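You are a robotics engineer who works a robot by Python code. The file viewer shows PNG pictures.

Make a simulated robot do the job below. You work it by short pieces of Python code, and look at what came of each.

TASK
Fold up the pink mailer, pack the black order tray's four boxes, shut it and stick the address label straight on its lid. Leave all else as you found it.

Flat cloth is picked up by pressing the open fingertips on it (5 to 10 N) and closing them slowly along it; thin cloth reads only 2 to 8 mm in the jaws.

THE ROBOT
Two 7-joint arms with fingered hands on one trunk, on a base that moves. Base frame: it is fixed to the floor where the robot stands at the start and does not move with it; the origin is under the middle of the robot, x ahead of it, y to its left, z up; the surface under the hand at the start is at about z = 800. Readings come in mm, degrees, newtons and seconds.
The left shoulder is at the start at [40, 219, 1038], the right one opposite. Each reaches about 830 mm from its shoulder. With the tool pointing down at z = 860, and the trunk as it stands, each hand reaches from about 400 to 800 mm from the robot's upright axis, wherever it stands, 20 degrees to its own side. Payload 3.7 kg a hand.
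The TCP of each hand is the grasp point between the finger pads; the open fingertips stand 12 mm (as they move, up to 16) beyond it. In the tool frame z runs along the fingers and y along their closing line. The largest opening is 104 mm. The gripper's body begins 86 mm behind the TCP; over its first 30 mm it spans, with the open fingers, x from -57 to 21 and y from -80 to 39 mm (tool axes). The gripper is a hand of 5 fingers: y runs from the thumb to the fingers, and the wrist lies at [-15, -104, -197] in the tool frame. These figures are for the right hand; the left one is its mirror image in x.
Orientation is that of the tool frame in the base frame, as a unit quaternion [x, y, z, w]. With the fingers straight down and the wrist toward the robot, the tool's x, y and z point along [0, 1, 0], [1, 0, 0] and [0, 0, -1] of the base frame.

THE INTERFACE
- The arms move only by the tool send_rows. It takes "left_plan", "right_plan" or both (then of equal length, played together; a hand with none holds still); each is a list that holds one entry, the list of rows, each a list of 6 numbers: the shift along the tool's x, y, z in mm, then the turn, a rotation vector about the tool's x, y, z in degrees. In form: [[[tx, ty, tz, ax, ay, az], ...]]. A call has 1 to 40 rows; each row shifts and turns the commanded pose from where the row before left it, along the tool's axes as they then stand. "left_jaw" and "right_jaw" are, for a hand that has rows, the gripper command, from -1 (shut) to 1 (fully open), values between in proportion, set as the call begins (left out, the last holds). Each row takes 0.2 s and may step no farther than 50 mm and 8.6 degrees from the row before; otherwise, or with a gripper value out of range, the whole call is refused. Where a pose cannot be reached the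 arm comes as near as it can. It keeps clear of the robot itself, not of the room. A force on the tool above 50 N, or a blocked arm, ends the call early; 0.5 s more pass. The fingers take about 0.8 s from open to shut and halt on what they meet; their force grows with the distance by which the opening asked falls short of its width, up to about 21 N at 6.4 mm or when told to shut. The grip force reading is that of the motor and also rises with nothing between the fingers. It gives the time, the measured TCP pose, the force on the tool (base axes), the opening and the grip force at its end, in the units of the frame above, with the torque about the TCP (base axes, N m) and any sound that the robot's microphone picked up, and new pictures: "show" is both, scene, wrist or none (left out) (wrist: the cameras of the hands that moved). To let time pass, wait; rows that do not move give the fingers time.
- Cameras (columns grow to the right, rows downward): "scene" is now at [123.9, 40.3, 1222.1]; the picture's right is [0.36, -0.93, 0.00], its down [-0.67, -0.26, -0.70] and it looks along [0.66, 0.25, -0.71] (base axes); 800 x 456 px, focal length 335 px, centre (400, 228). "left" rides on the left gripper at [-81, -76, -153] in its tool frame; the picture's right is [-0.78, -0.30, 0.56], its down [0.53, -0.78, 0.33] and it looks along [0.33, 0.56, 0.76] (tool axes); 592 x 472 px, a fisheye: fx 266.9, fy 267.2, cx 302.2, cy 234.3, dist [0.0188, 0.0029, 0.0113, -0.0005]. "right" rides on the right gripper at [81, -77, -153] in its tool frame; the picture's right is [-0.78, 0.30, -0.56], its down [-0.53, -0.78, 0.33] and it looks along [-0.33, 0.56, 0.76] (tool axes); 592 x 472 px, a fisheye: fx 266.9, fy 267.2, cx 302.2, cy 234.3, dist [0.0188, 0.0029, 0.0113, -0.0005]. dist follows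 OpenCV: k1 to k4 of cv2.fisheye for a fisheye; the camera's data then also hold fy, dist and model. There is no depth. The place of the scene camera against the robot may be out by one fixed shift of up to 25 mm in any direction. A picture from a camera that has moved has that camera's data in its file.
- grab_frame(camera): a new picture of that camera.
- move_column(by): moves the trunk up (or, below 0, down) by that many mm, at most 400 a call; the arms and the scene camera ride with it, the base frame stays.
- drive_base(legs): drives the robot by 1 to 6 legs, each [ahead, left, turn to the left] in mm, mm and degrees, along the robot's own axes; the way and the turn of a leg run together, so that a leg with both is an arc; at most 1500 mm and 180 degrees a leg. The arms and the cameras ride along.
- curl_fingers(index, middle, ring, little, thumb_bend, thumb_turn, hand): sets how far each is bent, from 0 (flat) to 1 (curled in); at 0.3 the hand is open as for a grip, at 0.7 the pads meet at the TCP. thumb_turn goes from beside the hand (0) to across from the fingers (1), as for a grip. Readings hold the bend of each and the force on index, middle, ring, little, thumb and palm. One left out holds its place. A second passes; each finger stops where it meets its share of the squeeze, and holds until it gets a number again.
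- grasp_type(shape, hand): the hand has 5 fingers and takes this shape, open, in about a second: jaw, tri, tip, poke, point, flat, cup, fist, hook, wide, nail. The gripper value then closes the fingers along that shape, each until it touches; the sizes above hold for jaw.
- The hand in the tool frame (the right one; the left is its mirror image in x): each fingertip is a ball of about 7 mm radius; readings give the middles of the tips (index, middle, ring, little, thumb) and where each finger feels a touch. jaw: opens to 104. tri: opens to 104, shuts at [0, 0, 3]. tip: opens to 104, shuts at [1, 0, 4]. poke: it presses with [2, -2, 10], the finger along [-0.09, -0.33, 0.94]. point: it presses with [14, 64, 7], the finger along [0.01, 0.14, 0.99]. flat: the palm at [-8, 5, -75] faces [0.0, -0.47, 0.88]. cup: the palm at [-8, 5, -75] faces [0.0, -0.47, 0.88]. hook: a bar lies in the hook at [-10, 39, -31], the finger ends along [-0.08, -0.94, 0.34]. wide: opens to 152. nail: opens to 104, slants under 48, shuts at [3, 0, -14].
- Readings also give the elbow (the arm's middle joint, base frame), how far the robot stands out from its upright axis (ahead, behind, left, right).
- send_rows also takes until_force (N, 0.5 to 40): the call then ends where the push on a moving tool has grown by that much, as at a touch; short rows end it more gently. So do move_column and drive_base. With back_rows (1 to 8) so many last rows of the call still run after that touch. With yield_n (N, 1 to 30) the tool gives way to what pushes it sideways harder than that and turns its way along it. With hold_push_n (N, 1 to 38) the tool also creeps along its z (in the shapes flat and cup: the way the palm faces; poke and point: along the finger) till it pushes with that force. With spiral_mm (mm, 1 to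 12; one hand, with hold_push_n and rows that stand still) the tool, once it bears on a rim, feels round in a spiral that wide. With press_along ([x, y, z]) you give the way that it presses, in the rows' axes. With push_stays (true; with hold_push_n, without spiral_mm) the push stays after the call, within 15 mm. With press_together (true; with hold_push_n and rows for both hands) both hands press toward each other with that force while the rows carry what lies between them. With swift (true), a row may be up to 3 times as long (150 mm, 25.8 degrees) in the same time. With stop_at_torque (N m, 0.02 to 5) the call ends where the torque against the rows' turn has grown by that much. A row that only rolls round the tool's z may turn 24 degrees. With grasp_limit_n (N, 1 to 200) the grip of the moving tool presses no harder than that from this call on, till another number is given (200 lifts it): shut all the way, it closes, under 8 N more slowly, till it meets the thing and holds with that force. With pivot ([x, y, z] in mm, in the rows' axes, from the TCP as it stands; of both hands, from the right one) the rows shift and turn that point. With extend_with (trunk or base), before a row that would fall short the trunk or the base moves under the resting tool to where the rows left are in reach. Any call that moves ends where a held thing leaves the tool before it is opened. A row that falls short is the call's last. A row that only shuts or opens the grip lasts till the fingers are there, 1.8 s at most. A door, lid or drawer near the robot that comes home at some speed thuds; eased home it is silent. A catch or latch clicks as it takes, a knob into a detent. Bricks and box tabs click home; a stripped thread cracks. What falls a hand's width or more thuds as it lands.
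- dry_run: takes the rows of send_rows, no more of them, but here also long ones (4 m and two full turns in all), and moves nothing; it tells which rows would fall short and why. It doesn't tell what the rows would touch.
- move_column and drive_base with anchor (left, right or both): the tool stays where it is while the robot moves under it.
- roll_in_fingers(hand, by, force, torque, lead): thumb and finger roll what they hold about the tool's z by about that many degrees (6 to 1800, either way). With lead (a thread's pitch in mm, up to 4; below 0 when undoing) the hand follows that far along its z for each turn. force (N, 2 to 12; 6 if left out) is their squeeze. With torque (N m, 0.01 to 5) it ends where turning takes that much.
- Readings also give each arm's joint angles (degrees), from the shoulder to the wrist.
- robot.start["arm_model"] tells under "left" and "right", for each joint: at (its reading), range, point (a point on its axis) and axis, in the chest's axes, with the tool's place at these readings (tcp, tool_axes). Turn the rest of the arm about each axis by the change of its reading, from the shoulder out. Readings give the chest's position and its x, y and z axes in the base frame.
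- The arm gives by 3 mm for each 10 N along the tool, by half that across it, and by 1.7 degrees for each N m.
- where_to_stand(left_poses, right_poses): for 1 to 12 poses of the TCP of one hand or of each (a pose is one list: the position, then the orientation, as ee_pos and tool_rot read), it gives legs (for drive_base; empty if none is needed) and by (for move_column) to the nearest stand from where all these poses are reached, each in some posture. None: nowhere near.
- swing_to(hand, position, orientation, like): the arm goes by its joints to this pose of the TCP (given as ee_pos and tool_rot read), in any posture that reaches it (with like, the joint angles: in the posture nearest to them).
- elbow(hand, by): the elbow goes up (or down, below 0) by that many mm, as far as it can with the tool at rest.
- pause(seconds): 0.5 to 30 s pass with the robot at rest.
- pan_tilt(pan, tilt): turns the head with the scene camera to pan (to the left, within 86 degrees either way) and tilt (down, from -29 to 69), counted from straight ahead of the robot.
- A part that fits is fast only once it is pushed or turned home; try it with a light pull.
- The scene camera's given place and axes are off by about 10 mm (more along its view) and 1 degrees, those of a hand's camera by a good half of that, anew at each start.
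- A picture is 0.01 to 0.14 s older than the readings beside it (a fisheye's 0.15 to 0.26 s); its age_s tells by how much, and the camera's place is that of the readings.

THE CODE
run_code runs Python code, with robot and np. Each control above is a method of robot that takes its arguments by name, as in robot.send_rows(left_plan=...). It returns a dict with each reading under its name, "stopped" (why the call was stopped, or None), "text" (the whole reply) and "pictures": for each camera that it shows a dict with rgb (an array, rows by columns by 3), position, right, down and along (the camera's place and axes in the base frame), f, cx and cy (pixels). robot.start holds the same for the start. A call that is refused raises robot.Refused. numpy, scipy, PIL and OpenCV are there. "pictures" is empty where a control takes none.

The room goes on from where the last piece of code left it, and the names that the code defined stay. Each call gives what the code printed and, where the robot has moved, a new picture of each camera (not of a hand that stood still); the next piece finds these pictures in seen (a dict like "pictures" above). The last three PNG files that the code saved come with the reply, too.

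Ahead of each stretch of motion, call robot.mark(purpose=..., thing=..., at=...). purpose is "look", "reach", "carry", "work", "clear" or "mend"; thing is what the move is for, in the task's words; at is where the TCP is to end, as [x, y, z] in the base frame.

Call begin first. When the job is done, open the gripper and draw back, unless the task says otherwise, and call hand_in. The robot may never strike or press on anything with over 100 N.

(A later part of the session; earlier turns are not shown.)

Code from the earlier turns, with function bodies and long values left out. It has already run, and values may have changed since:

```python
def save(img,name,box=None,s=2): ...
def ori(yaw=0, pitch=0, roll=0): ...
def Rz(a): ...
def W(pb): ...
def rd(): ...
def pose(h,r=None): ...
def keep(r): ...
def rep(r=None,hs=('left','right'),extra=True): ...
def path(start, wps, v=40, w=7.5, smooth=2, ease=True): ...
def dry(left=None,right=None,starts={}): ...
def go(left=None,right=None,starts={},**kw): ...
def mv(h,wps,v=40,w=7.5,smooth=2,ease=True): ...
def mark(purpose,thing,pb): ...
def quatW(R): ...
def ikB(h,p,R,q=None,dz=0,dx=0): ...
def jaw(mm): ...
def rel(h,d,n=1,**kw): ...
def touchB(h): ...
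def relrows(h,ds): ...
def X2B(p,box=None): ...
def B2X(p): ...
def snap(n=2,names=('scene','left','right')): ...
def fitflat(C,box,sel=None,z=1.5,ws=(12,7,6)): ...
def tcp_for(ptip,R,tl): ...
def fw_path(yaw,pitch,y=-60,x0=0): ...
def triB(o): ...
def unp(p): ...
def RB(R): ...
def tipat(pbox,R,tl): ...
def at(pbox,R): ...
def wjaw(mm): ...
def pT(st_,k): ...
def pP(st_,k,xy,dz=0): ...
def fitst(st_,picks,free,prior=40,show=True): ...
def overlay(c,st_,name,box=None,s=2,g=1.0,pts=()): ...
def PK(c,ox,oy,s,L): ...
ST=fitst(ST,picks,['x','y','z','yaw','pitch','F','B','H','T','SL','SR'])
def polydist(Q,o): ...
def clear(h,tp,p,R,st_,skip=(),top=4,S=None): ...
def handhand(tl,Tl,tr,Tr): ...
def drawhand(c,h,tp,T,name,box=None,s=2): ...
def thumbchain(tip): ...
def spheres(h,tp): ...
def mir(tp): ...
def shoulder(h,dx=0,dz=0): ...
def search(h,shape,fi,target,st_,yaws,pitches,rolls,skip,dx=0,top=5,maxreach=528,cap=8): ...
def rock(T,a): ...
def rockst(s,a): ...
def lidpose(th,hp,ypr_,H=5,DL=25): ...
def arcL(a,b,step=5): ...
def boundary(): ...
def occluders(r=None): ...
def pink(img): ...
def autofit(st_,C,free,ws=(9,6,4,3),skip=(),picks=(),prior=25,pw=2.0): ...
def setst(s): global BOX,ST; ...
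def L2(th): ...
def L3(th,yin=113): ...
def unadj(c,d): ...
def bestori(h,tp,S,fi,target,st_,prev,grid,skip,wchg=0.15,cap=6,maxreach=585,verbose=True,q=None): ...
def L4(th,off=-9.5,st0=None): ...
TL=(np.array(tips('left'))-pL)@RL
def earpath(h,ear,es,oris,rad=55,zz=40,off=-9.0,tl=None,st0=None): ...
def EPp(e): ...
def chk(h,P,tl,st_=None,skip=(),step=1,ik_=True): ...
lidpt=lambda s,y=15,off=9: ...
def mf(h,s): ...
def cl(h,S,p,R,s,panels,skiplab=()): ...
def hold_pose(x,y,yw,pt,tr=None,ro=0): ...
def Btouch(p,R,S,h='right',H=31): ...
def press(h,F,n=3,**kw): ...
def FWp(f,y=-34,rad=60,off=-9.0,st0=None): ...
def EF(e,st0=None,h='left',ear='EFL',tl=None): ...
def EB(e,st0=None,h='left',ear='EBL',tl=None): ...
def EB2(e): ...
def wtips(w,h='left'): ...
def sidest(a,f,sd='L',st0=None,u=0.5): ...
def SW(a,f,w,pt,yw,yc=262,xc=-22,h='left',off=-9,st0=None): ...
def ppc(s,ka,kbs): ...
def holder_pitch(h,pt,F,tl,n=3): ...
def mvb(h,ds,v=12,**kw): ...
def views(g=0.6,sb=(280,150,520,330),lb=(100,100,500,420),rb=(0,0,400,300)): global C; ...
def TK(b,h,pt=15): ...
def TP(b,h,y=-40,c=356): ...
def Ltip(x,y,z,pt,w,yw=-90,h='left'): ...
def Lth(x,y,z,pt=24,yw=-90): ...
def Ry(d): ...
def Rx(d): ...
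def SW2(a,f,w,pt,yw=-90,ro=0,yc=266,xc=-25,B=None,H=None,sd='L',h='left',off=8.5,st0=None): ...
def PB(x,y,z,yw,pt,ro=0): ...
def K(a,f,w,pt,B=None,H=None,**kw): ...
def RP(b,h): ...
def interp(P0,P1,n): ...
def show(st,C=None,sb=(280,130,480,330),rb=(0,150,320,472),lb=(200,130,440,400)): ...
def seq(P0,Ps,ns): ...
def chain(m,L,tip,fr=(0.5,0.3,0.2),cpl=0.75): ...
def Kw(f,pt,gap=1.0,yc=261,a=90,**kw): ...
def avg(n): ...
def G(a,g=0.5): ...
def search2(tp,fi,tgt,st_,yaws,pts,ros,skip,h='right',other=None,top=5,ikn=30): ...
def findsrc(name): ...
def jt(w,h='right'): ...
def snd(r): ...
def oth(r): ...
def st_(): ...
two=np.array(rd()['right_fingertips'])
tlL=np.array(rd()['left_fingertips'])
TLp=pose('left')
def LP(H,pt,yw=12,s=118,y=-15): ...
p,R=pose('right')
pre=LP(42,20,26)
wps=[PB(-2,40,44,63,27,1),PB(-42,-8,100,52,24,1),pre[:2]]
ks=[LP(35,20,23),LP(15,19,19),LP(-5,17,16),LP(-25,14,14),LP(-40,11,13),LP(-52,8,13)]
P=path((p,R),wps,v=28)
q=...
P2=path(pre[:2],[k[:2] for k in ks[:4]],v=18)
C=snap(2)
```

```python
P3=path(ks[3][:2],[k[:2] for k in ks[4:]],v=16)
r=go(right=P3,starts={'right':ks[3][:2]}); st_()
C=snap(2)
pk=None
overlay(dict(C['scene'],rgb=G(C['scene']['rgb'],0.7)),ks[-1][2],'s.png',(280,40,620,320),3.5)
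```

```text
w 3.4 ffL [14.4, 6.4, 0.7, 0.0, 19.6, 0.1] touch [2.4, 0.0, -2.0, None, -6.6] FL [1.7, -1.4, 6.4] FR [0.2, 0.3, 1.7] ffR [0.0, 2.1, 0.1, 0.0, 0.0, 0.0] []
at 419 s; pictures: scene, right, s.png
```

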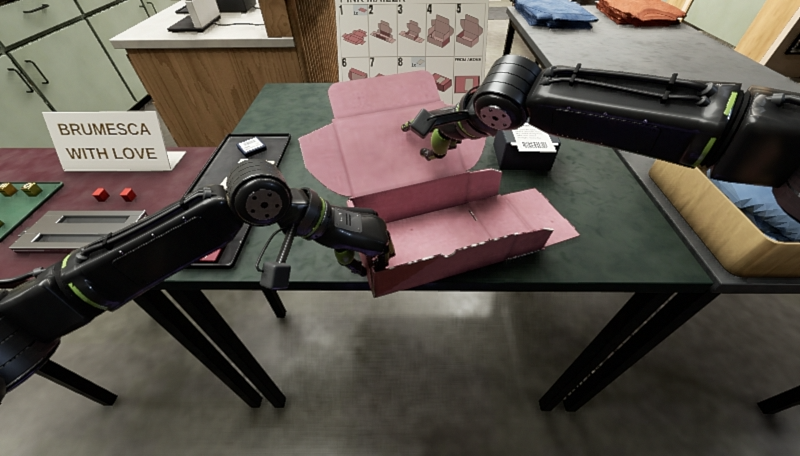

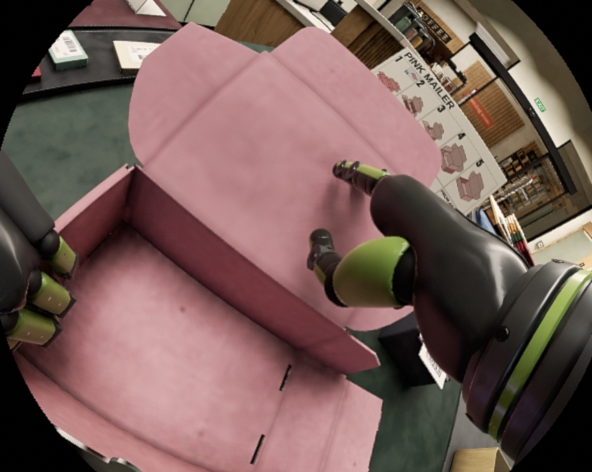

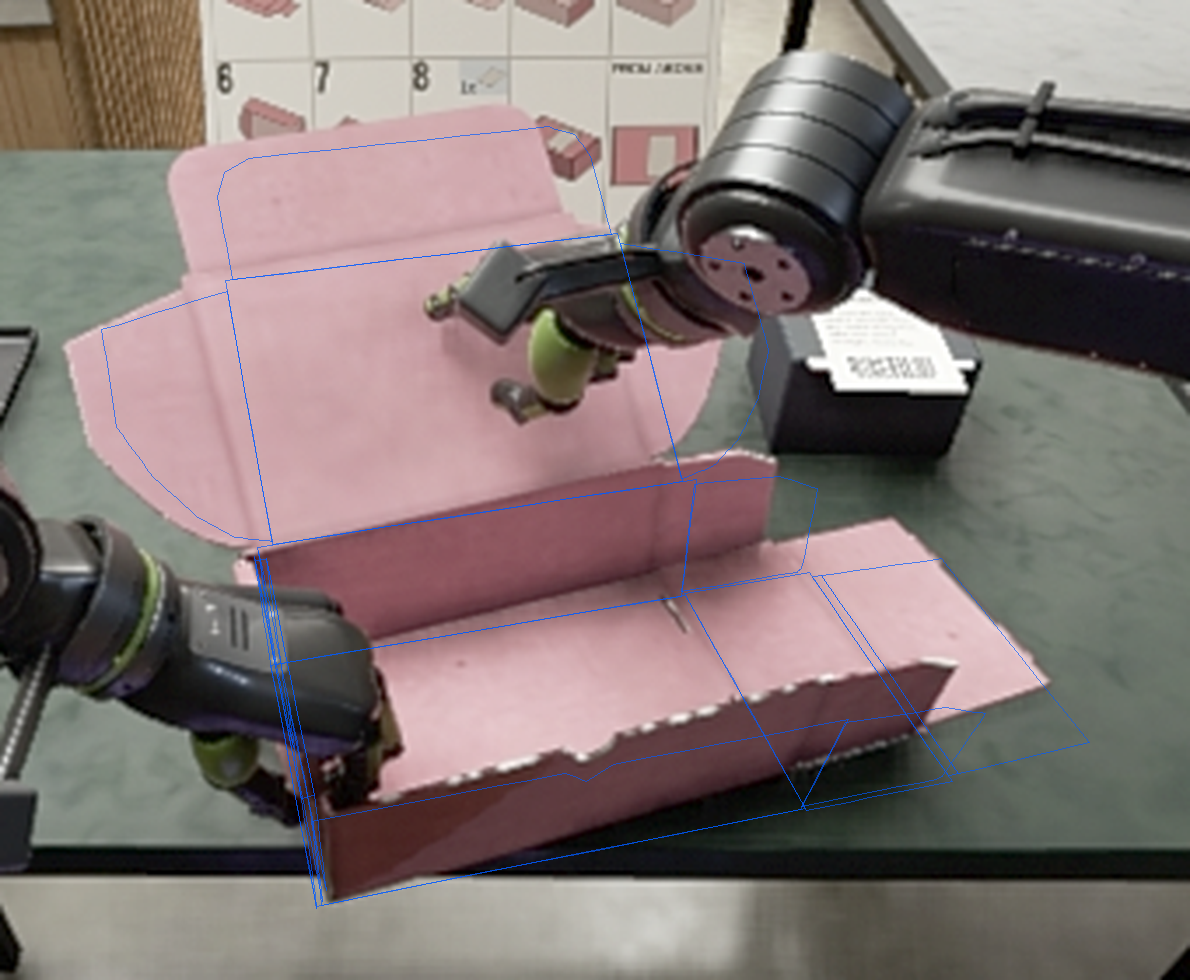

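```python
p,R=pose('right')
w1=(p+np.array([-45,-12,38]),ori(30,12,0)); w2=(np.array([-170,-150,175.]),ori(42,10,0))
mark('clear','lid of the pink mailer',w2[0])
r=go(right=path((p,R),[w1,w2],v=32)); st_()
C=snap(3)
save(G(C['scene']['rgb'],0.7),'s.png',(280,40,620,320),3.5)
save(G(C['right']['rgb'],0.7),'r.png',None,2)
```

```text
w 3.5 ffL [13.5, 5.8, 1.0, 0.0, 19.9, 0.0] touch [3.4, 0.6, -1.8, None, -7.6] FL [1.2, 0.4, 6.5] FR [0.9, 0.0, 0.8] ffR [0.0, 0.1, 0.0, 0.0, 0.0, 0.1] []
at 421 s; pictures: scene, right, s.png, r.png
```

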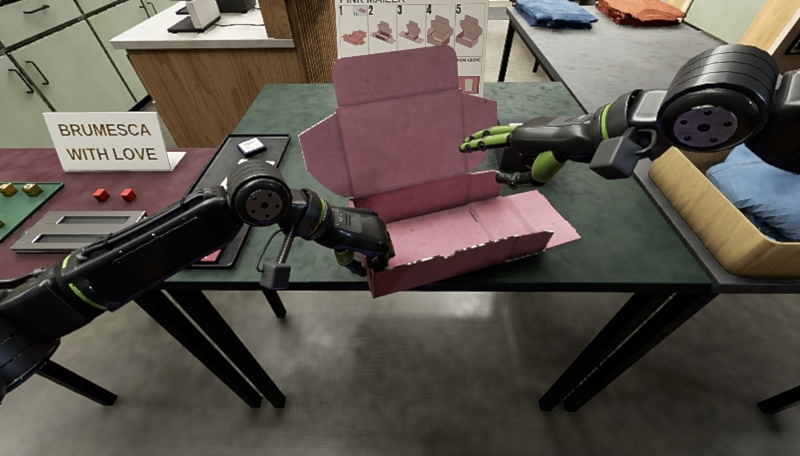

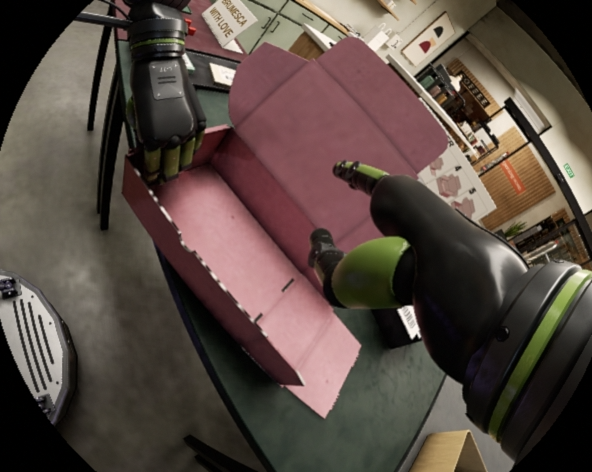

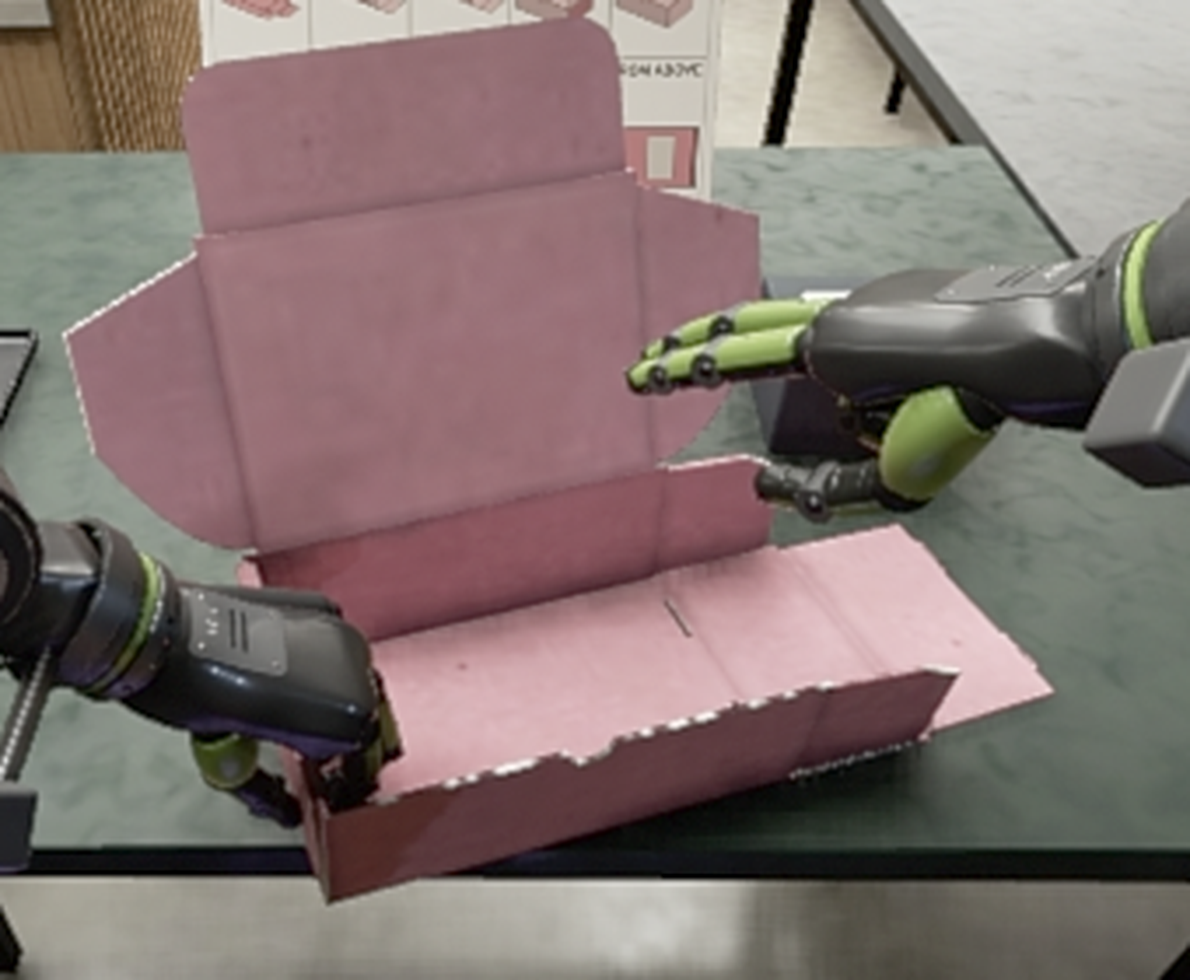

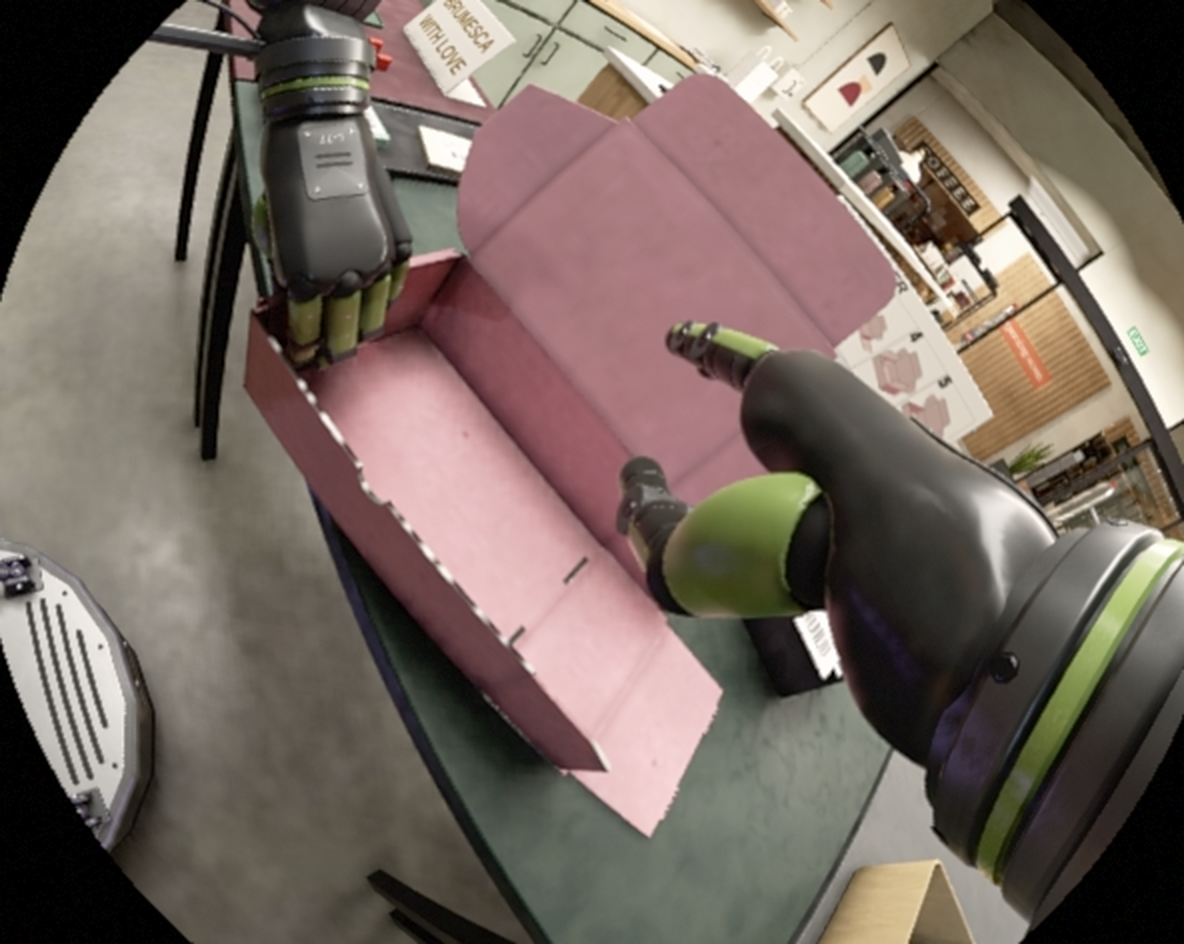

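```python
pk=PK(C['scene'],280,40,3.5,[('F',(-80,121),(331,903)),('F',(-158.8,121),(326,812)),('F',(-80,-121),(792,778)),('H',(313.3,113),(195,238)),('H',(313.3,-113),(633,170)),('B',(159.3,-121),(664,466)),('DL',(284.5,182.8),(65,334)),('DR',(284.5,-182.8),(760,216)),('IR',(74.5,-286.4),(897,524)),('IR',(-74.5,-286.4),(1054,691)),('EFR',(-140.5,-196.5),(958,673))])
pk+=PK(C['right'],0,0,2,[('F',(-80,121),(245,384)),('IR',(74.5,-286.4),(723,691)),('IR',(-74.5,-286.4),(650,836)),('B',(80,117),(420,326)),('DL',(284.5,182.8),(529,85)),('EFR',(-140.5,-196.5),(606,770))])
s7=fitst(dict(ST,yaw=18,x=-116,y=-42,H=-20),pk,['x','y','z','yaw','roll','pitch','F','B','H','SR'])
s7=autofit(s7,C,['x','y','z','yaw','roll','pitch','F','B','H','SR','DL','DR'],picks=pk,skip=('EFL','EBL','SL','IL','UL'))
overlay(dict(C['scene'],rgb=G(C['scene']['rgb'],0.7)),s7,'s.png',(280,40,620,320),3.5)
```

```text
{'x': -116.6, 'y': -39.2, 'z': -0.5, 'yaw': 18.3, 'roll': 0.2, 'pitch': -0.6, 'F': 83.7, 'B': 83.7, 'H': -16.4, 'SR': 1.6} res [0.4 1.5 1.6 1.1 1.7 0.3 0.9 0.3 0.8 0.3 0.2 2.1 0.  1.1 0.5 2.3 2.9]
{'x': (-114.0, 0.8), 'y': (-37.6, 0.5), 'z': (-0.3, 0.7), 'yaw': (17.3, 0.2), 'roll': (-0.4, 0.2), 'pitch': (-0.5, 0.3), 'F': (81.9, 0.8), 'B': (87.2, 1.1), 'H': (-19.3, 1.5), 'SR': (1.6, 0.5), 'DL': (15.4, 1.9), 'DR': (2.5, 1.3)} [111, 44, 89] med 0.45
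at 421 s; pictures: s.png
```

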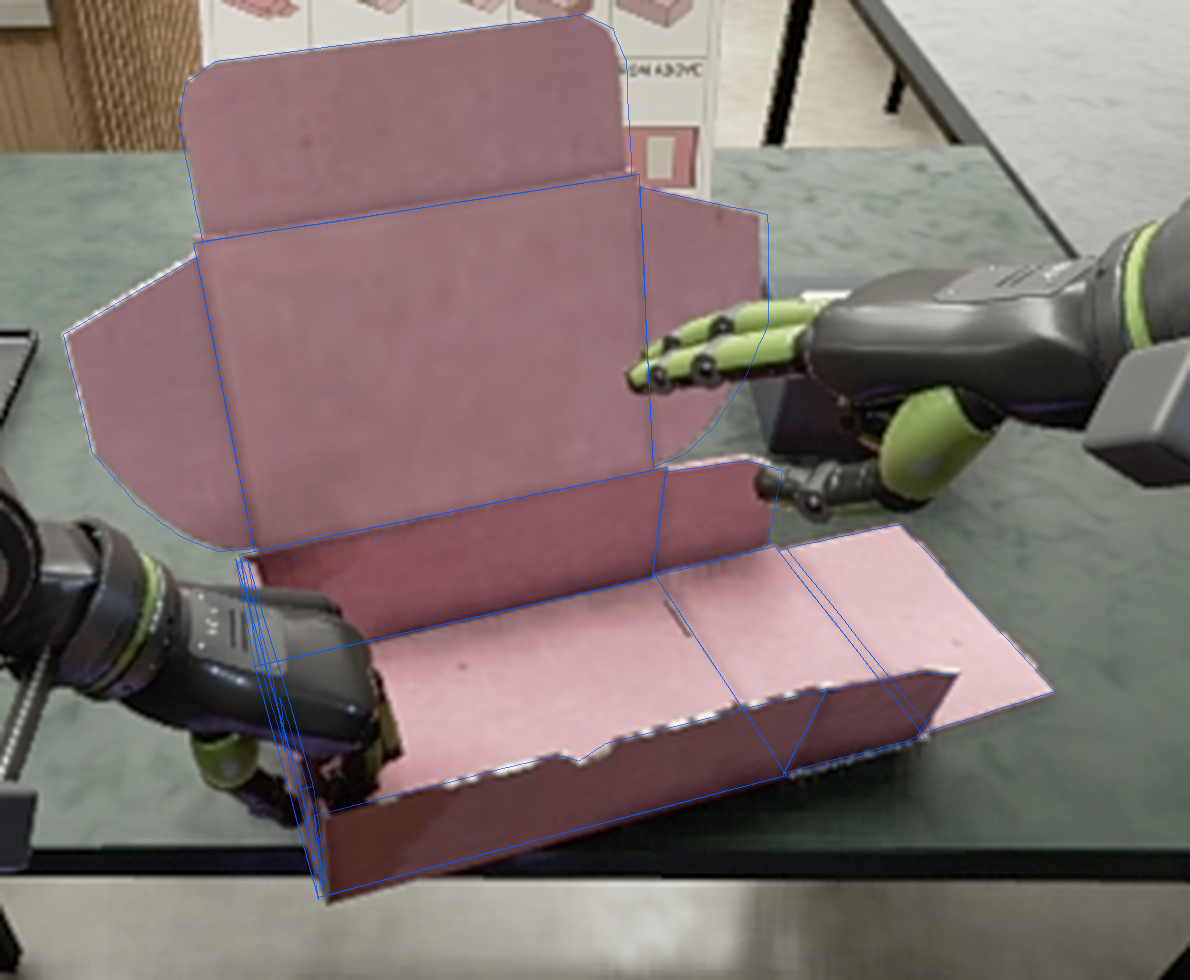

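```python
setst(dict(ST,x=-116.5,y=-39,yaw=18,H=-17,B=84,F=83.5,DL=14,DR=1))
p,R=pose('left'); pb=B2X(p); print(pb)
tgt=np.array([-150,45,0])+Rz(-8)@np.array([pb[0],pb[1],0])+[0,0,p[2]+2.0]
Rt=Rz(-29)@R
print(tgt,ikB('left',tgt,Rt)[1])
P=path((p,R),[(p+[1,3,2.0],Rz(-0.5)@R),(tgt,Rt)],v=14,w=3.5)
print(len(P)); dry(left=P)
mark('carry','pink mailer',tgt)
r=rel('left',[0,0,4.5],n=1); st_()
r=go(left=path(pose('left'),[(tgt,Rt)],v=14,w=3.5)); st_(); rep(hs=('left',))
C=snap(3)
s0=dict(ST,x=-150,y=45,yaw=-8)
overlay(dict(C['scene'],rgb=G(C['scene']['rgb'],0.7)),s0,'s.png',(240,40,580,340),3.5)
```

```text
[-49.1 117.9  32.9]
[-182.2  168.6   34.9] e   0 a  0 mar  35 q[ 60.  43. -60.  84. 106. -80. -82.] elb[-405.  428.  205.] wr[-150.  283.  225.]
10
dry: every row is in reach
left fingertips at the last pose, as now bent (base frame): [[328.0, 465.0, 827.0], [341.0, 460.0, 831.0], [356.0, 454.0, 836.0], [368.0, 448.0, 849.0], [339.0, 480.0, 827.0]]
w 3.3 ffL [11.9, 5.2, 1.0, 0.0, 17.6, 0.0] touch [2.9, 1.1, -1.8, None, -8.1] FL [1.1, -0.5, 1.3] FR [-0.2, 0.0, -0.1] ffR [0.1, 0.1, 0.1, 0.0, 0.0, 0.1] []
w 3.2 ffL [7.9, 3.4, 1.1, 0.2, 12.7, 0.1] touch [2.1, 0.1, -0.8, None, -7.7] FL [0.4, 0.5, 0.3] FR [0.8, -0.1, 0.2] ffR [0.0, 0.1, 0.0, 0.0, 0.1, 0.0] []
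t 424.2 stopped: None {'left_touch': [[-6.1, 2.1, 3.6], [10.3, 0.1, 1.5], [27.1, -0.8, -1.0], None, [1.8, -7.7, 3.3]]}
 L p[-182.1  168.8   36.1] ypr[-111.     3.8    7.8] F[0.3 0.5 0.3] w3.2 ff[7.9, 3.4, 1.1, 0.2, 12.7, 0.1] q[57, 42, -55, 85, 104, -82, -81]
    idx [-188.8  164.3   32.4] mid [-173.   158.4   36.2] thumb [-177.2  180.5   32.2]
at 424 s; pictures: scene, left, s.png
```

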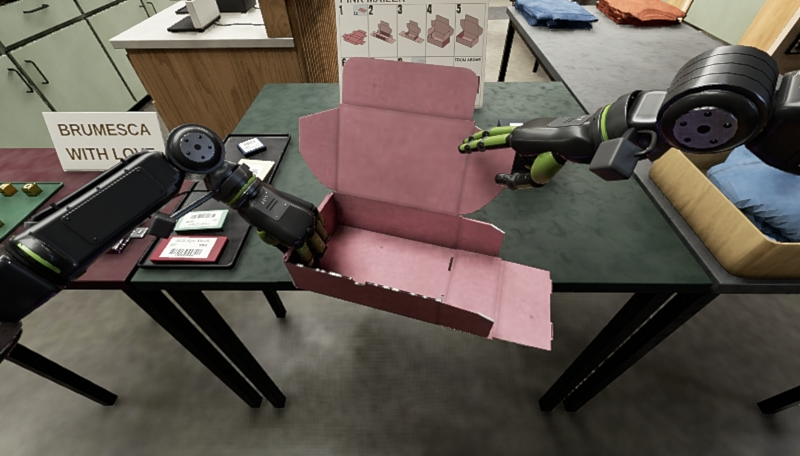

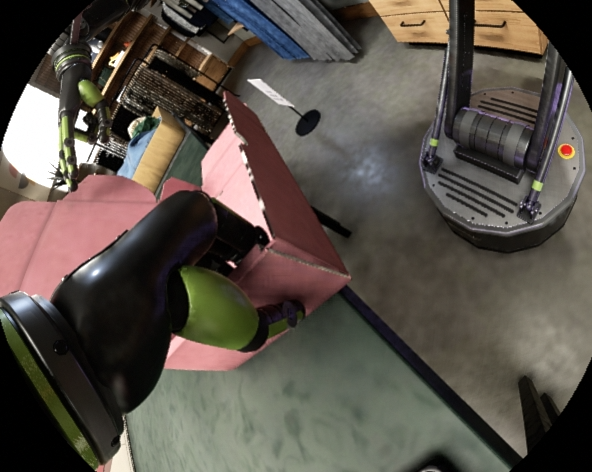

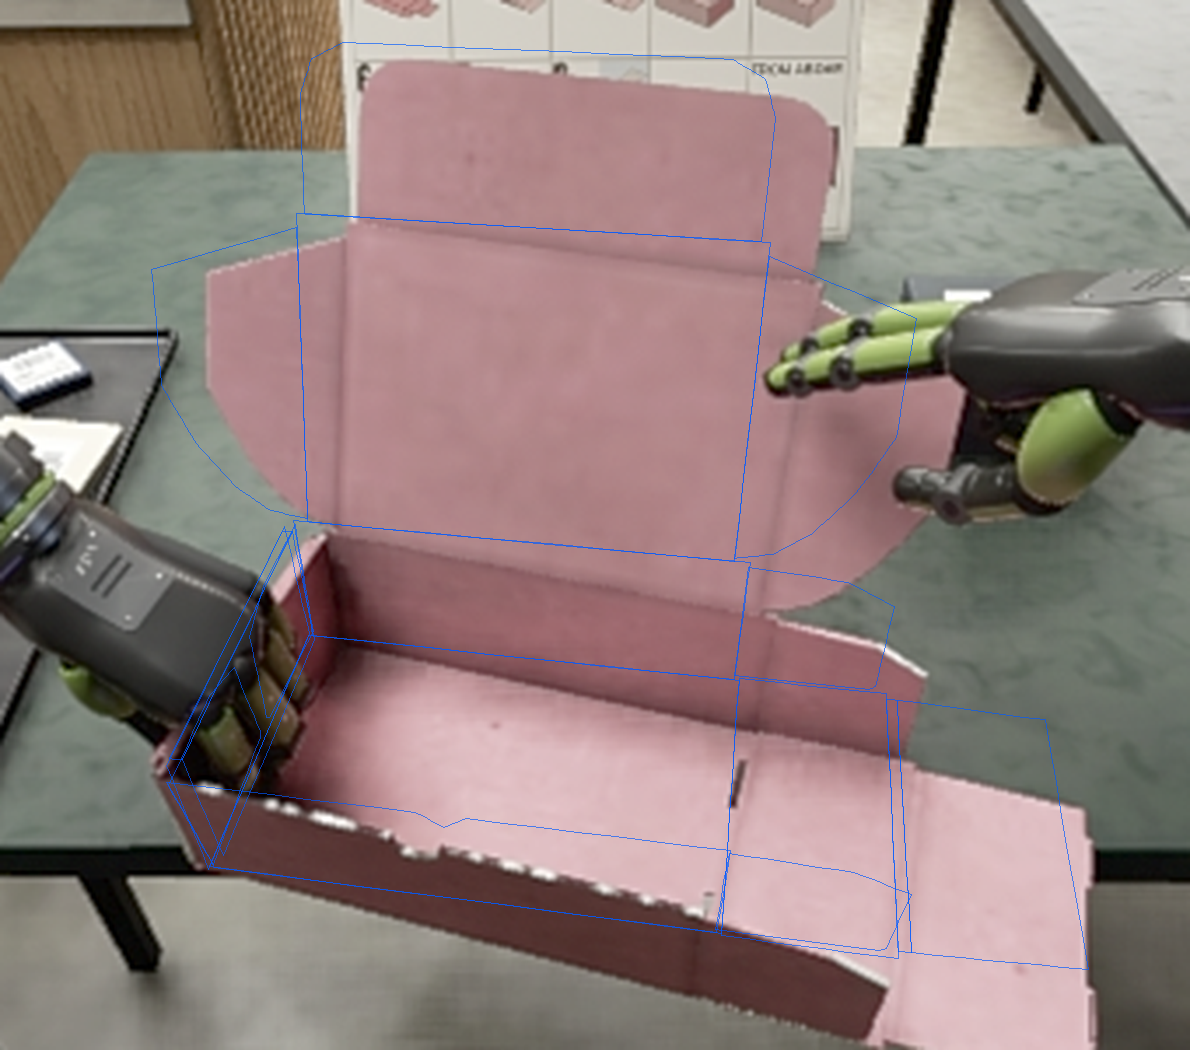

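```python
pk=PK(C['scene'],240,40,3.5,[('F',(-80,121),(198,866)),('H',(313.3,113),(348,222)),('H',(313.3,-113),(822,284)),('B',(159.3,-121),(767,615)),('DL',(284.5,182.8),(207,274)),('IR',(74.5,-286.4),(1085,810)),('EFR',(-140.5,-196.5),(888,987)),('EBR',(140.5,-196.5),(927,674))])
s7=fitst(dict(ST,yaw=-15,x=-166,y=47),pk,['x','y','yaw','H'])
s7=autofit(s7,C,['x','y','yaw','F','B','H'],picks=pk,skip=('EFL','EBL','SL','IL','UL'))
setst(s7)
print(TL)
TRp=mir(TL)
def test(st):
    old=dict(ST); setst(st); q=None
    for e in (-8,30,70,110,142):
        p,R,s=EF(e,None,'right','EFR',TRp[0]); q,t=ikB('right',p,R,q); print('F',e,np.round(p),clear('right',TRp,p,R,s,[('EFR',['i3'])],2),t[:52])
    for e in (-8,30,70,110,142):
        p,R,s=EB(e,None,'right','EBR',TRp[0]); q,t=ikB('right',p,R,q); print('B',e,np.round(p),clear('right',TRp,p,R,s,[('EBR',['i3'])],2),t[:52])
    setst(old)
test(ST); print(); test(dict(ST,x=-148,y=45,yaw=-8))
```

```text
{'x': -168.7, 'y': 44.7, 'yaw': -15.9, 'H': -19.7} res [0.7 0.6 0.4 2.5 2.6 0.8 0.6 0.5]
{'x': (-166.2, 0.6), 'y': (42.7, 0.3), 'yaw': (-16.2, 0.1), 'F': (83.7, 0.4), 'B': (86.9, 0.5), 'H': (-19.5, 0.6)} [110, 39, 126] med 0.68
[[-11.   98.5 -27. ]
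 [ 10.6  -7.3 -58.2]
 [ 25.   -9.4 -62.3]
 [ 37.1 -10.8 -66.7]
 [-18.4  31.  -26.1]]
F -8 [-368. -175.  -25.] [(3.5, 'EFR', 'i2'), (17.5, 'SR', 'i3')] e   0 a  0 mar   3 q[ 36.  81. -81. 141.  16. -29.  
F 30 [-326. -193.   -7.] [(9.8, 'EFR', 'i2'), (15.3, 'SR', 'i3')] e   0 a  0 mar  10 q[ 43.  77. -71. 134.  56. -38.  
F 70 [-280. -182.    4.] [(12.8, 'EFR', 'i2'), (16.6, 'IR', 't2')] e   0 a  0 mar  20 q[ 48.  67. -65. 124.  71. -51.  
F 110 [-252. -149.    9.] [(11.9, 'EFR', 'i2'), (21.3, 'SR', 't2')] e   0 a  0 mar  27 q[ 52.  57. -64. 117.  75. -58. -
F 142 [-250. -120.   11.] [(8.2, 'EFR', 'i2'), (21.7, 'base', 'i3')] e   0 a  0 mar  30 q[ 55.  51. -66. 114.  75. -62. -
B -8 [-131. -253.    0.] [(-1.7, 'EBR', 'i2'), (14.0, 'table', 't2')] e   0 a  0 mar  42 q[ 56.  47. -55.  73.  99. -73. -
B 30 [-172. -240.   -2.] [(6.7, 'EBR', 'i2'), (10.4, 'IR', 't2')] e   0 a  0 mar  48 q[ 48.  53. -51.  88.  97. -67. -
B 70 [-201. -203.   -7.] [(6.1, 'IR', 't2'), (12.7, 'UR', 't3')] e   0 a  0 mar  45 q[ 41.  55. -49.  99.  91. -60. -
B 110 [-205. -159.  -12.] [(1.7, 'SR', 't2'), (2.6, 'UR', 't2')] e   0 a  0 mar  39 q[ 39.  53. -51. 105.  81. -54. -
B 142 [-189. -132.  -16.] [(-2.9, 'SR', 't2'), (-0.8, 'table', 't2')] e   0 a  0 mar  40 q[ 39.  49. -52. 104.  74. -51. -

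F -8 [-317. -199.  -25.] [(3.5, 'EFR', 'i2'), (17.5, 'SR', 'i3')] e   0 a  0 mar  16 q[ 46.  80. -81. 128.  63. -21.  
F 30 [-273. -211.   -7.] [(9.8, 'EFR', 'i2'), (15.3, 'SR', 'i3')] e   0 a  0 mar  24 q[ 48.  72. -69. 120.  81. -41. -
F 70 [-229. -194.    4.] [(12.8, 'EFR', 'i2'), (16.6, 'IR', 't2')] e   0 a  0 mar  35 q[ 51.  61. -63. 109.  85. -56. -
F 110 [-206. -158.    9.] [(11.9, 'EFR', 'i2'), (21.3, 'SR', 't2')] e   0 a  0 mar  41 q[ 55.  51. -63. 103.  85. -63. -
F 142 [-208. -128.   11.] [(8.2, 'EFR', 'i2'), (21.7, 'base', 'i3')] e   0 a  0 mar  43 q[ 58.  46. -65. 101.  85. -65. -
B -8 [ -71. -243.    0.] [(-1.7, 'EBR', 'i2'), (14.0, 'table', 't2')] e   0 a  0 mar  33 q[ 66.  31. -56.  43.  98. -82. -
B 30 [-114. -235.   -2.] [(6.7, 'EBR', 'i2'), (10.4, 'IR', 't2')] e   0 a  0 mar  38 q[ 58.  41. -54.  65.  99. -77. -
B 70 [-148. -203.   -7.] [(6.1, 'IR', 't2'), (7.4, 'table', 't2')] e   0 a  0 mar  45 q[ 50.  45. -51.  80.  96. -70. -
B 110 [-158. -160.  -12.] [(1.7, 'SR', 't2'), (2.6, 'UR', 't2')] e   0 a  0 mar  53 q[ 46.  44. -50.  89.  90. -62. -
B 142 [-146. -131.  -16.] [(-2.9, 'SR', 't2'), (-1.6, 'table', 't2')] e   0 a  0 mar  55 q[ 45.  41. -50.  89.  84. -58. -
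at 424 s; pictures: none, as the robot has not moved
```

```python
def EF2(e,tl,st0=None):
    return earpath('right','EFR',[e],[(np.interp(e,[0,60,142],[76,80,88]),np.interp(e,[0,40,142],[4,0,-4]),0)],rad=np.interp(e,[0,40],[56,60]),zz=np.interp(e,[0,60,142],[19,21,24]),tl=tl,st0=st0)[0]
def EB2(e,tl,st0=None):
    return earpath('right','EBR',[e],[(np.interp(e,[0,60,142],[100,90,78]),np.interp(e,[0,40,142],[0,0,0]),0)],rad=58,zz=np.interp(e,[0,60,142],[26,23,22]),tl=tl,st0=st0)[0]
HL=(X2B([8,44,14]),RB(ori(-88,0.6))); tH=wtips(100)
print(ikB('left',*HL)[1],clear('left',tH,*HL,ST,top=4))
q=None
for f,ear in((EF2,'EFR'),(EB2,'EBR')):
    for e in (-10,0,30,70,110,142):
        p,R,s=f(e,TRp[0]); q,t=ikB('right',p,R,q); print(ear,e,np.round(p),clear('right',TRp,p,R,dict(s,**{ear:max(e,0)}),[(ear,['i3'])],2),handhand(tH,HL,TRp,(p,R))[0],t[:22])
for k in [(-10,0,152,60,76),(20,8,152,56,80),(45,12,152,50,85),(68,11,152,46,88),(90,15,152,42,90),(90,42,130,38,90),(90,68,112,34,90),(90,96,80,28,90),(90,150,32,4,90)]:
    p,R,s,t=SW(k[0],k[1],k[2],k[3],-k[4],xc=-28,h='right',st0=dict(ST,EFR=80,EBR=80)); q,tx=ikB('right',p,R,q)
    print(k,np.round(p),clear('right',t,p,R,s,[('IR',['i3','m3','r3'])],2),handhand(tH,HL,t,(p,R))[0],tx[:52])
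```

```text
e   0 a  0 mar  36 q[ 65.  26. -65.  69.  99. -79. -69.] elb[-350.  345.  202.] wr[-105.  182.  210.] [(1.7, 'base', 't3'), (3.0, 'table', 't3'), (7.3, 'IL', 't3'), (11.6, 'EBL', 't3')]
EFR -10 [-350. -185.  -15.] [(11.2, 'EFR', 'i2'), (13.0, 'IR', 'r1')] 177.6 e   0 a  0 mar  10 q[ 
EFR 0 [-342. -190.  -14.] [(1.6, 'EFR', 'i2'), (12.6, 'IR', 'r1')] 174.7 e   0 a  0 mar  11 q[ 
EFR 30 [-310. -201.   -4.] [(7.7, 'EFR', 'i2'), (11.4, 'IR', 't2')] 161.3 e   0 a  0 mar  17 q[ 
EFR 70 [-268. -187.    4.] [(12.6, 'EFR', 'i2'), (16.6, 'IR', 't2')] 124.3 e   0 a  0 mar  25 q[ 
EFR 110 [-245. -152.    9.] [(12.3, 'EFR', 'i2'), (21.3, 'SR', 't2')] 84.4 e   0 a  0 mar  31 q[ 
EFR 142 [-246. -121.   11.] [(8.5, 'EFR', 'i2'), (21.7, 'base', 'i3')] 65.0 e   0 a  0 mar  31 q[ 
EBR -10 [-119. -253.   -0.] [(11.6, 'EBR', 'i2'), (13.9, 'table', 't2')] 157.6 e   0 a  0 mar  37 q[ 
EBR 0 [-129. -253.    0.] [(1.7, 'EBR', 'i2'), (14.5, 'table', 't2')] 156.6 e   0 a  0 mar  38 q[ 
EBR 30 [-166. -241.    1.] [(7.3, 'EBR', 'i2'), (13.3, 'IR', 't2')] 145.4 e   0 a  0 mar  44 q[ 
EBR 70 [-198. -206.    1.] [(12.5, 'EBR', 'i2'), (13.3, 'IR', 't2')] 114.4 e   0 a  0 mar  46 q[ 
EBR 110 [-203. -163.    0.] [(13.1, 'SR', 't2'), (13.3, 'EBR', 'i2')] 74.5 e   0 a  0 mar  40 q[ 
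EBR 142 [-189. -137.   -1.] [(9.4, 'DR', 'palm'), (10.4, 'EBR', 'i2')] 48.2 e   0 a  0 mar  41 q[ 
(-10, 0, 152, 60, 76) [-290. -219. -109.] [(-6.4, 'IR', 'i2'), (39.2, 'table', 'l3')] 235.4 e   0 a  0 mar  28 q[  -7.   15.   20.   72.  116.  
(20, 8, 152, 56, 80) [-290. -222.  -27.] [(-4.0, 'IR', 'm2'), (43.6, 'UR', 'i3')] 225.9 e   0 a  0 mar  33 q[-10.  20.  20.  91. 115. -82. -
(45, 12, 152, 50, 85) [-281. -198.   31.] [(3.8, 'IR', 'm2'), (45.4, 'UR', 'i3')] 198.0 e   0 a  0 mar  38 q[ -7.  26.  15. 103. 112. -77. -
(68, 11, 152, 46, 88) [-267. -160.   63.] [(9.5, 'IR', 'm2'), (45.9, 'UR', 'm3')] 164.6 e   0 a  0 mar  35 q[ -1.  30.   7. 109. 108. -72. -
(90, 15, 152, 42, 90) [-252. -111.   76.] [(15.0, 'IR', 'm2'), (45.9, 'UR', 'm3')] 122.7 e   0 a  0 mar  32 q[  7.  32.  -4. 112. 101. -66. -
(90, 42, 130, 38, 90) [-245.  -87.   84.] [(17.1, 'IR', 'm2'), (46.1, 'UR', 'm3')] 98.3 e   0 a  0 mar  30 q[ 13.  35. -12. 114.  95. -62. -
(90, 68, 112, 34, 90) [-239.  -69.   80.] [(15.8, 'IR', 'i2'), (44.1, 'UR', 'i2')] 74.7 e   0 a  0 mar  30 q[ 18.  36. -20. 114.  91. -59. -
(90, 96, 80, 28, 90) [-234.  -52.   71.] [(15.1, 'IR', 'i2'), (17.6, 'SR', 't3')] 53.3 e   0 a  0 mar  30 q[ 26.  38. -29. 114.  85. -57. -
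(90, 150, 32, 4, 90) [-234.  -50.   45.] [(-1.9, 'SR', 't3'), (-0.5, 'EFR', 't3')] 46.0 e   0 a  0 mar  33 q[ 50.  39. -56. 111.  74. -66. -
at 424 s; pictures: none, as the robot has not moved
```

```python
mark('reach','front right ear of the pink mailer',EF2(-14,TRp[0])[0])
r=keep(robot.curl_fingers(hand='right',index=0,middle=1,thumb_bend=1.0))
p,R=pose('left'); b=B2X(p)
PLw=[(p,R),(X2B([b[0],b[1]-8,70]),RB(ori(-92,2,-3*0+4))),(X2B([-35,100,108]),RB(ori(-90,1))),(X2B([0,48,104]),HL[1]),(HL[0]+[0,0,2],HL[1])]
PL=[(p,R)]*2+path((p,R),PLw[1:],v=26,smooth=1)
chk('left',PL[2:],tH,ST,ik_=False)
pe=EF2(-14,TRp[0])
PRr=path(pose('right'),[(np.array([-300,-195,130.]),RB(ori(70,6))),(pe[0]+[-4,-2,50],pe[1]),pe[:2]],v=28)
chk('right',PRr,TRp,ST,ik_=False,step=2)
n=max(len(PL),len(PRr)); PL+= [PL[-1]]*(n-len(PL)); PRr=[pose('right')]*(n-len(PRr))+PRr
dry(left=PL,right=PRr)
```

```text
0 [-183.  166.   48.] [(15.6, 'F', 'i2'), (25.8, 'SL', 't1')] 
1 [-183.  160.   73.] [(23.2, 'F', 'i2'), (28.9, 'SL', 't2')] 
2 [-176.  152.   96.] [(29.0, 'SL', 't3'), (29.5, 'UL', 't3')] 
3 [-168.  137.  107.] [(24.0, 'SL', 't3'), (24.0, 'UL', 't3')] 
4 [-161.  113.  106.] [(12.0, 'UL', 't3'), (12.7, 'SL', 't3')] 
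5 [-153.   91.  102.] [(11.3, 'UL', 't3'), (11.5, 'IL', 't3')] 
6 [-151.   87.   79.] [(4.4, 'IL', 't3'), (6.2, 'UL', 't3')] 
7 [-149.   85.   54.] [(5.6, 'IL', 't3'), (9.9, 'UL', 't2')] 
8 [-147.   84.   29.] [(6.7, 'IL', 't3'), (11.0, 'EBL', 't3')] 
9 [-146.   83.   16.] [(3.7, 'base', 't3'), (5.0, 'table', 't3')] 
0 [-183. -154.  169.] [(49.4, 'H', 'i3'), (49.6, 'DR', 'i3')] 
2 [-233. -172.  152.] [(87.9, 'DR', 'i3'), (91.0, 'H', 'i3')] 
4 [-283. -189.  136.] [(101.1, 'EFR', 't3'), (114.2, 'F', 'i3')] 
6 [-319. -192.   98.] [(57.9, 'EFR', 'i3'), (72.4, 'F', 'i3')] 
8 [-348. -187.   51.] [(5.9, 'EFR', 'i3'), (46.9, 'F', 'i3')] 
10 [-355. -183.   -2.] [(13.1, 'EFR', 'i3'), (27.1, 'IR', 'r1')] 
11 [-353. -183.  -15.] [(13.7, 'EFR', 'i3'), (14.1, 'IR', 'r1')] 
dry: every row is in reach
left fingertips at the last pose, as now bent (base frame): [[351.0, 376.0, 813.0], [366.0, 370.0, 814.0], [382.0, 364.0, 818.0], [396.0, 359.0, 829.0], [363.0, 391.0, 813.0]]
right fingertips at the last pose, as now bent (base frame): [[165.0, 224.0, 816.0], [162.0, 183.0, 782.0], [127.0, 117.0, 847.0], [137.0, 110.0, 852.0], [129.0, 176.0, 822.0]]
at 425 s; pictures: scene, right
```

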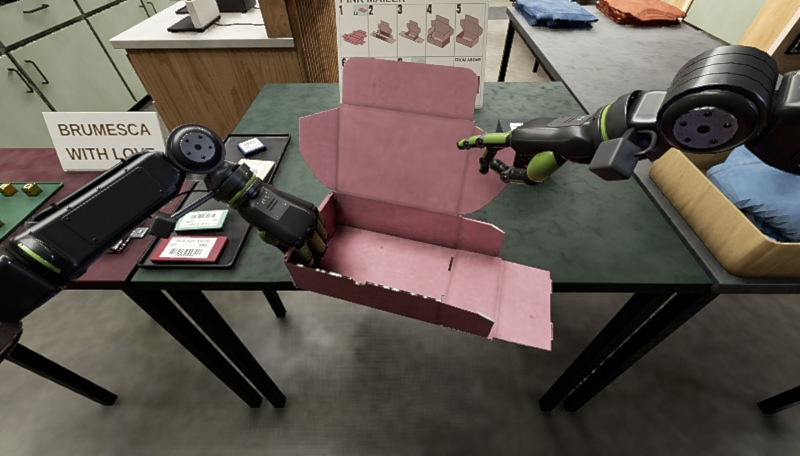

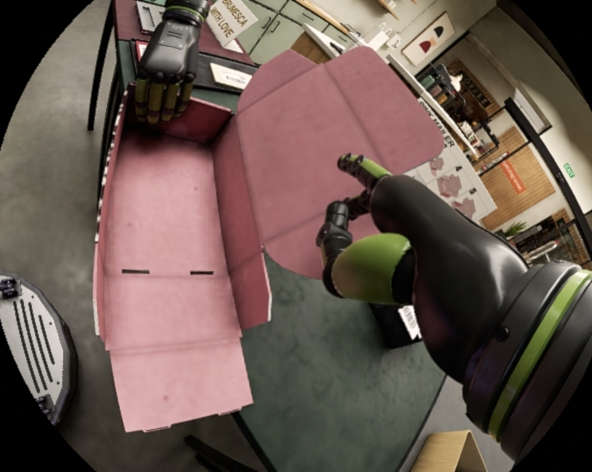

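```python
print(rd()['right_fingertips'],rd()['right_bend'],rd()['right_finger forces'])
HL=(X2B([8,38,14]),RB(ori(-88,0.6)))
PLw=[(X2B([b[0]+2,b[1]-8,70]),RB(ori(-92,2,4))),(X2B([-33,96,108]),RB(ori(-90,1))),(X2B([2,38,104]),HL[1]),(HL[0]+[0,0,2],HL[1])]
PL=[(p,R)]*2+path((p,R),PLw,v=26,smooth=1)
PRr=path(pose('right'),[(np.array([-312,-192,130.]),RB(ori(70,6))),(pe[0]+[-10,0,62],pe[1]),pe[:2]],v=28)
n=max(len(PL),len(PRr)); PL+= [PL[-1]]*(n-len(PL)); PRr=[pose('right')]*(n-len(PRr))+PRr
mark('reach','pink mailer: hold the base, finger at the front right ear',pe[0])
r=go(left=PL,right=PRr,left_jaw=wjaw(100)); print(oth(r))
r=press('left',25,n=3)
rep(); print(rd()['right_fingertips'],rd()['right_bend'])
C=snap(3)
s8=autofit(ST,C,['x','y','yaw','F','B','H'],skip=('EFL','EBL'))
overlay(dict(C['scene'],rgb=G(C['scene']['rgb'],0.7)),s8,'s.png',(260,120,620,390),3.3)
overlay(dict(C['right'],rgb=G(C['right']['rgb'],0.7)),s8,'r.png',None,2)
```

```text
[[12.4, 96.2, -24.4], [-10.7, 58.3, 8.0], [-24.3, -10.5, -62.5], [-36.1, -9.0, -67.8], [11.0, 35.8, -34.9]] [0.0, 0.29, 1.0, 1.0, 1.0, 0.93] [0.0, 0.1, 0.1, 0.0, 0.1, 0.1]
[]
t 430.3 stopped: None {'left_mean force': [-0.37, 1.56, 10.82], 'left_touch': [None, [6.9, 57.7, 11.0], None, None, [-0.2, -59.2, 8.2]], 'right_mean force': [0.09, 0.09, 0.14]}
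 L p[-146.3   78.1   12.9] ypr[-104.3    1.4    1. ] F[-1.2  3.1 20. ] w101.1 ff[0.1, 13.6, 0.1, 0.0, 5.4, 0.1] q[63, 25, -63, 69, 98, -79, -70]
    idx [-165.8   24.4   11.3] mid [-150.    21.4   11. ] thumb [-132.8  135.1   10.7]
 R p[-355.4 -184.5  -12.3] ypr[59.6  3.9 -0.1] F[-0.7 -0.1  0. ] w45.8 ff[0.1, 0.0, 0.1, 0.1, 0.1, 0.1] q[78, 79, -113, 135, 58, -27, 6]
    idx [-318.4  -96.9   18.6] mid [-353.5 -202.5   41.2] thumb [-348.2 -150.8   25.5]
[[12.4, 96.2, -24.4], [-10.8, -10.8, -54.4], [-24.3, -10.5, -62.5], [-36.1, -9.0, -67.8], [10.8, 35.3, -35.5]] [0.0, 0.98, 1.0, 1.0, 1.0, 0.93]
{'x': (-167.0, 0.3), 'y': (42.0, 0.4), 'yaw': (-16.2, 0.1), 'F': (84.0, 0.2), 'B': (88.1, 0.5), 'H': (-20.1, 0.7)} [94, 53, 61] med 0.57
at 430 s; pictures: scene, right, left, s.png, r.png
```

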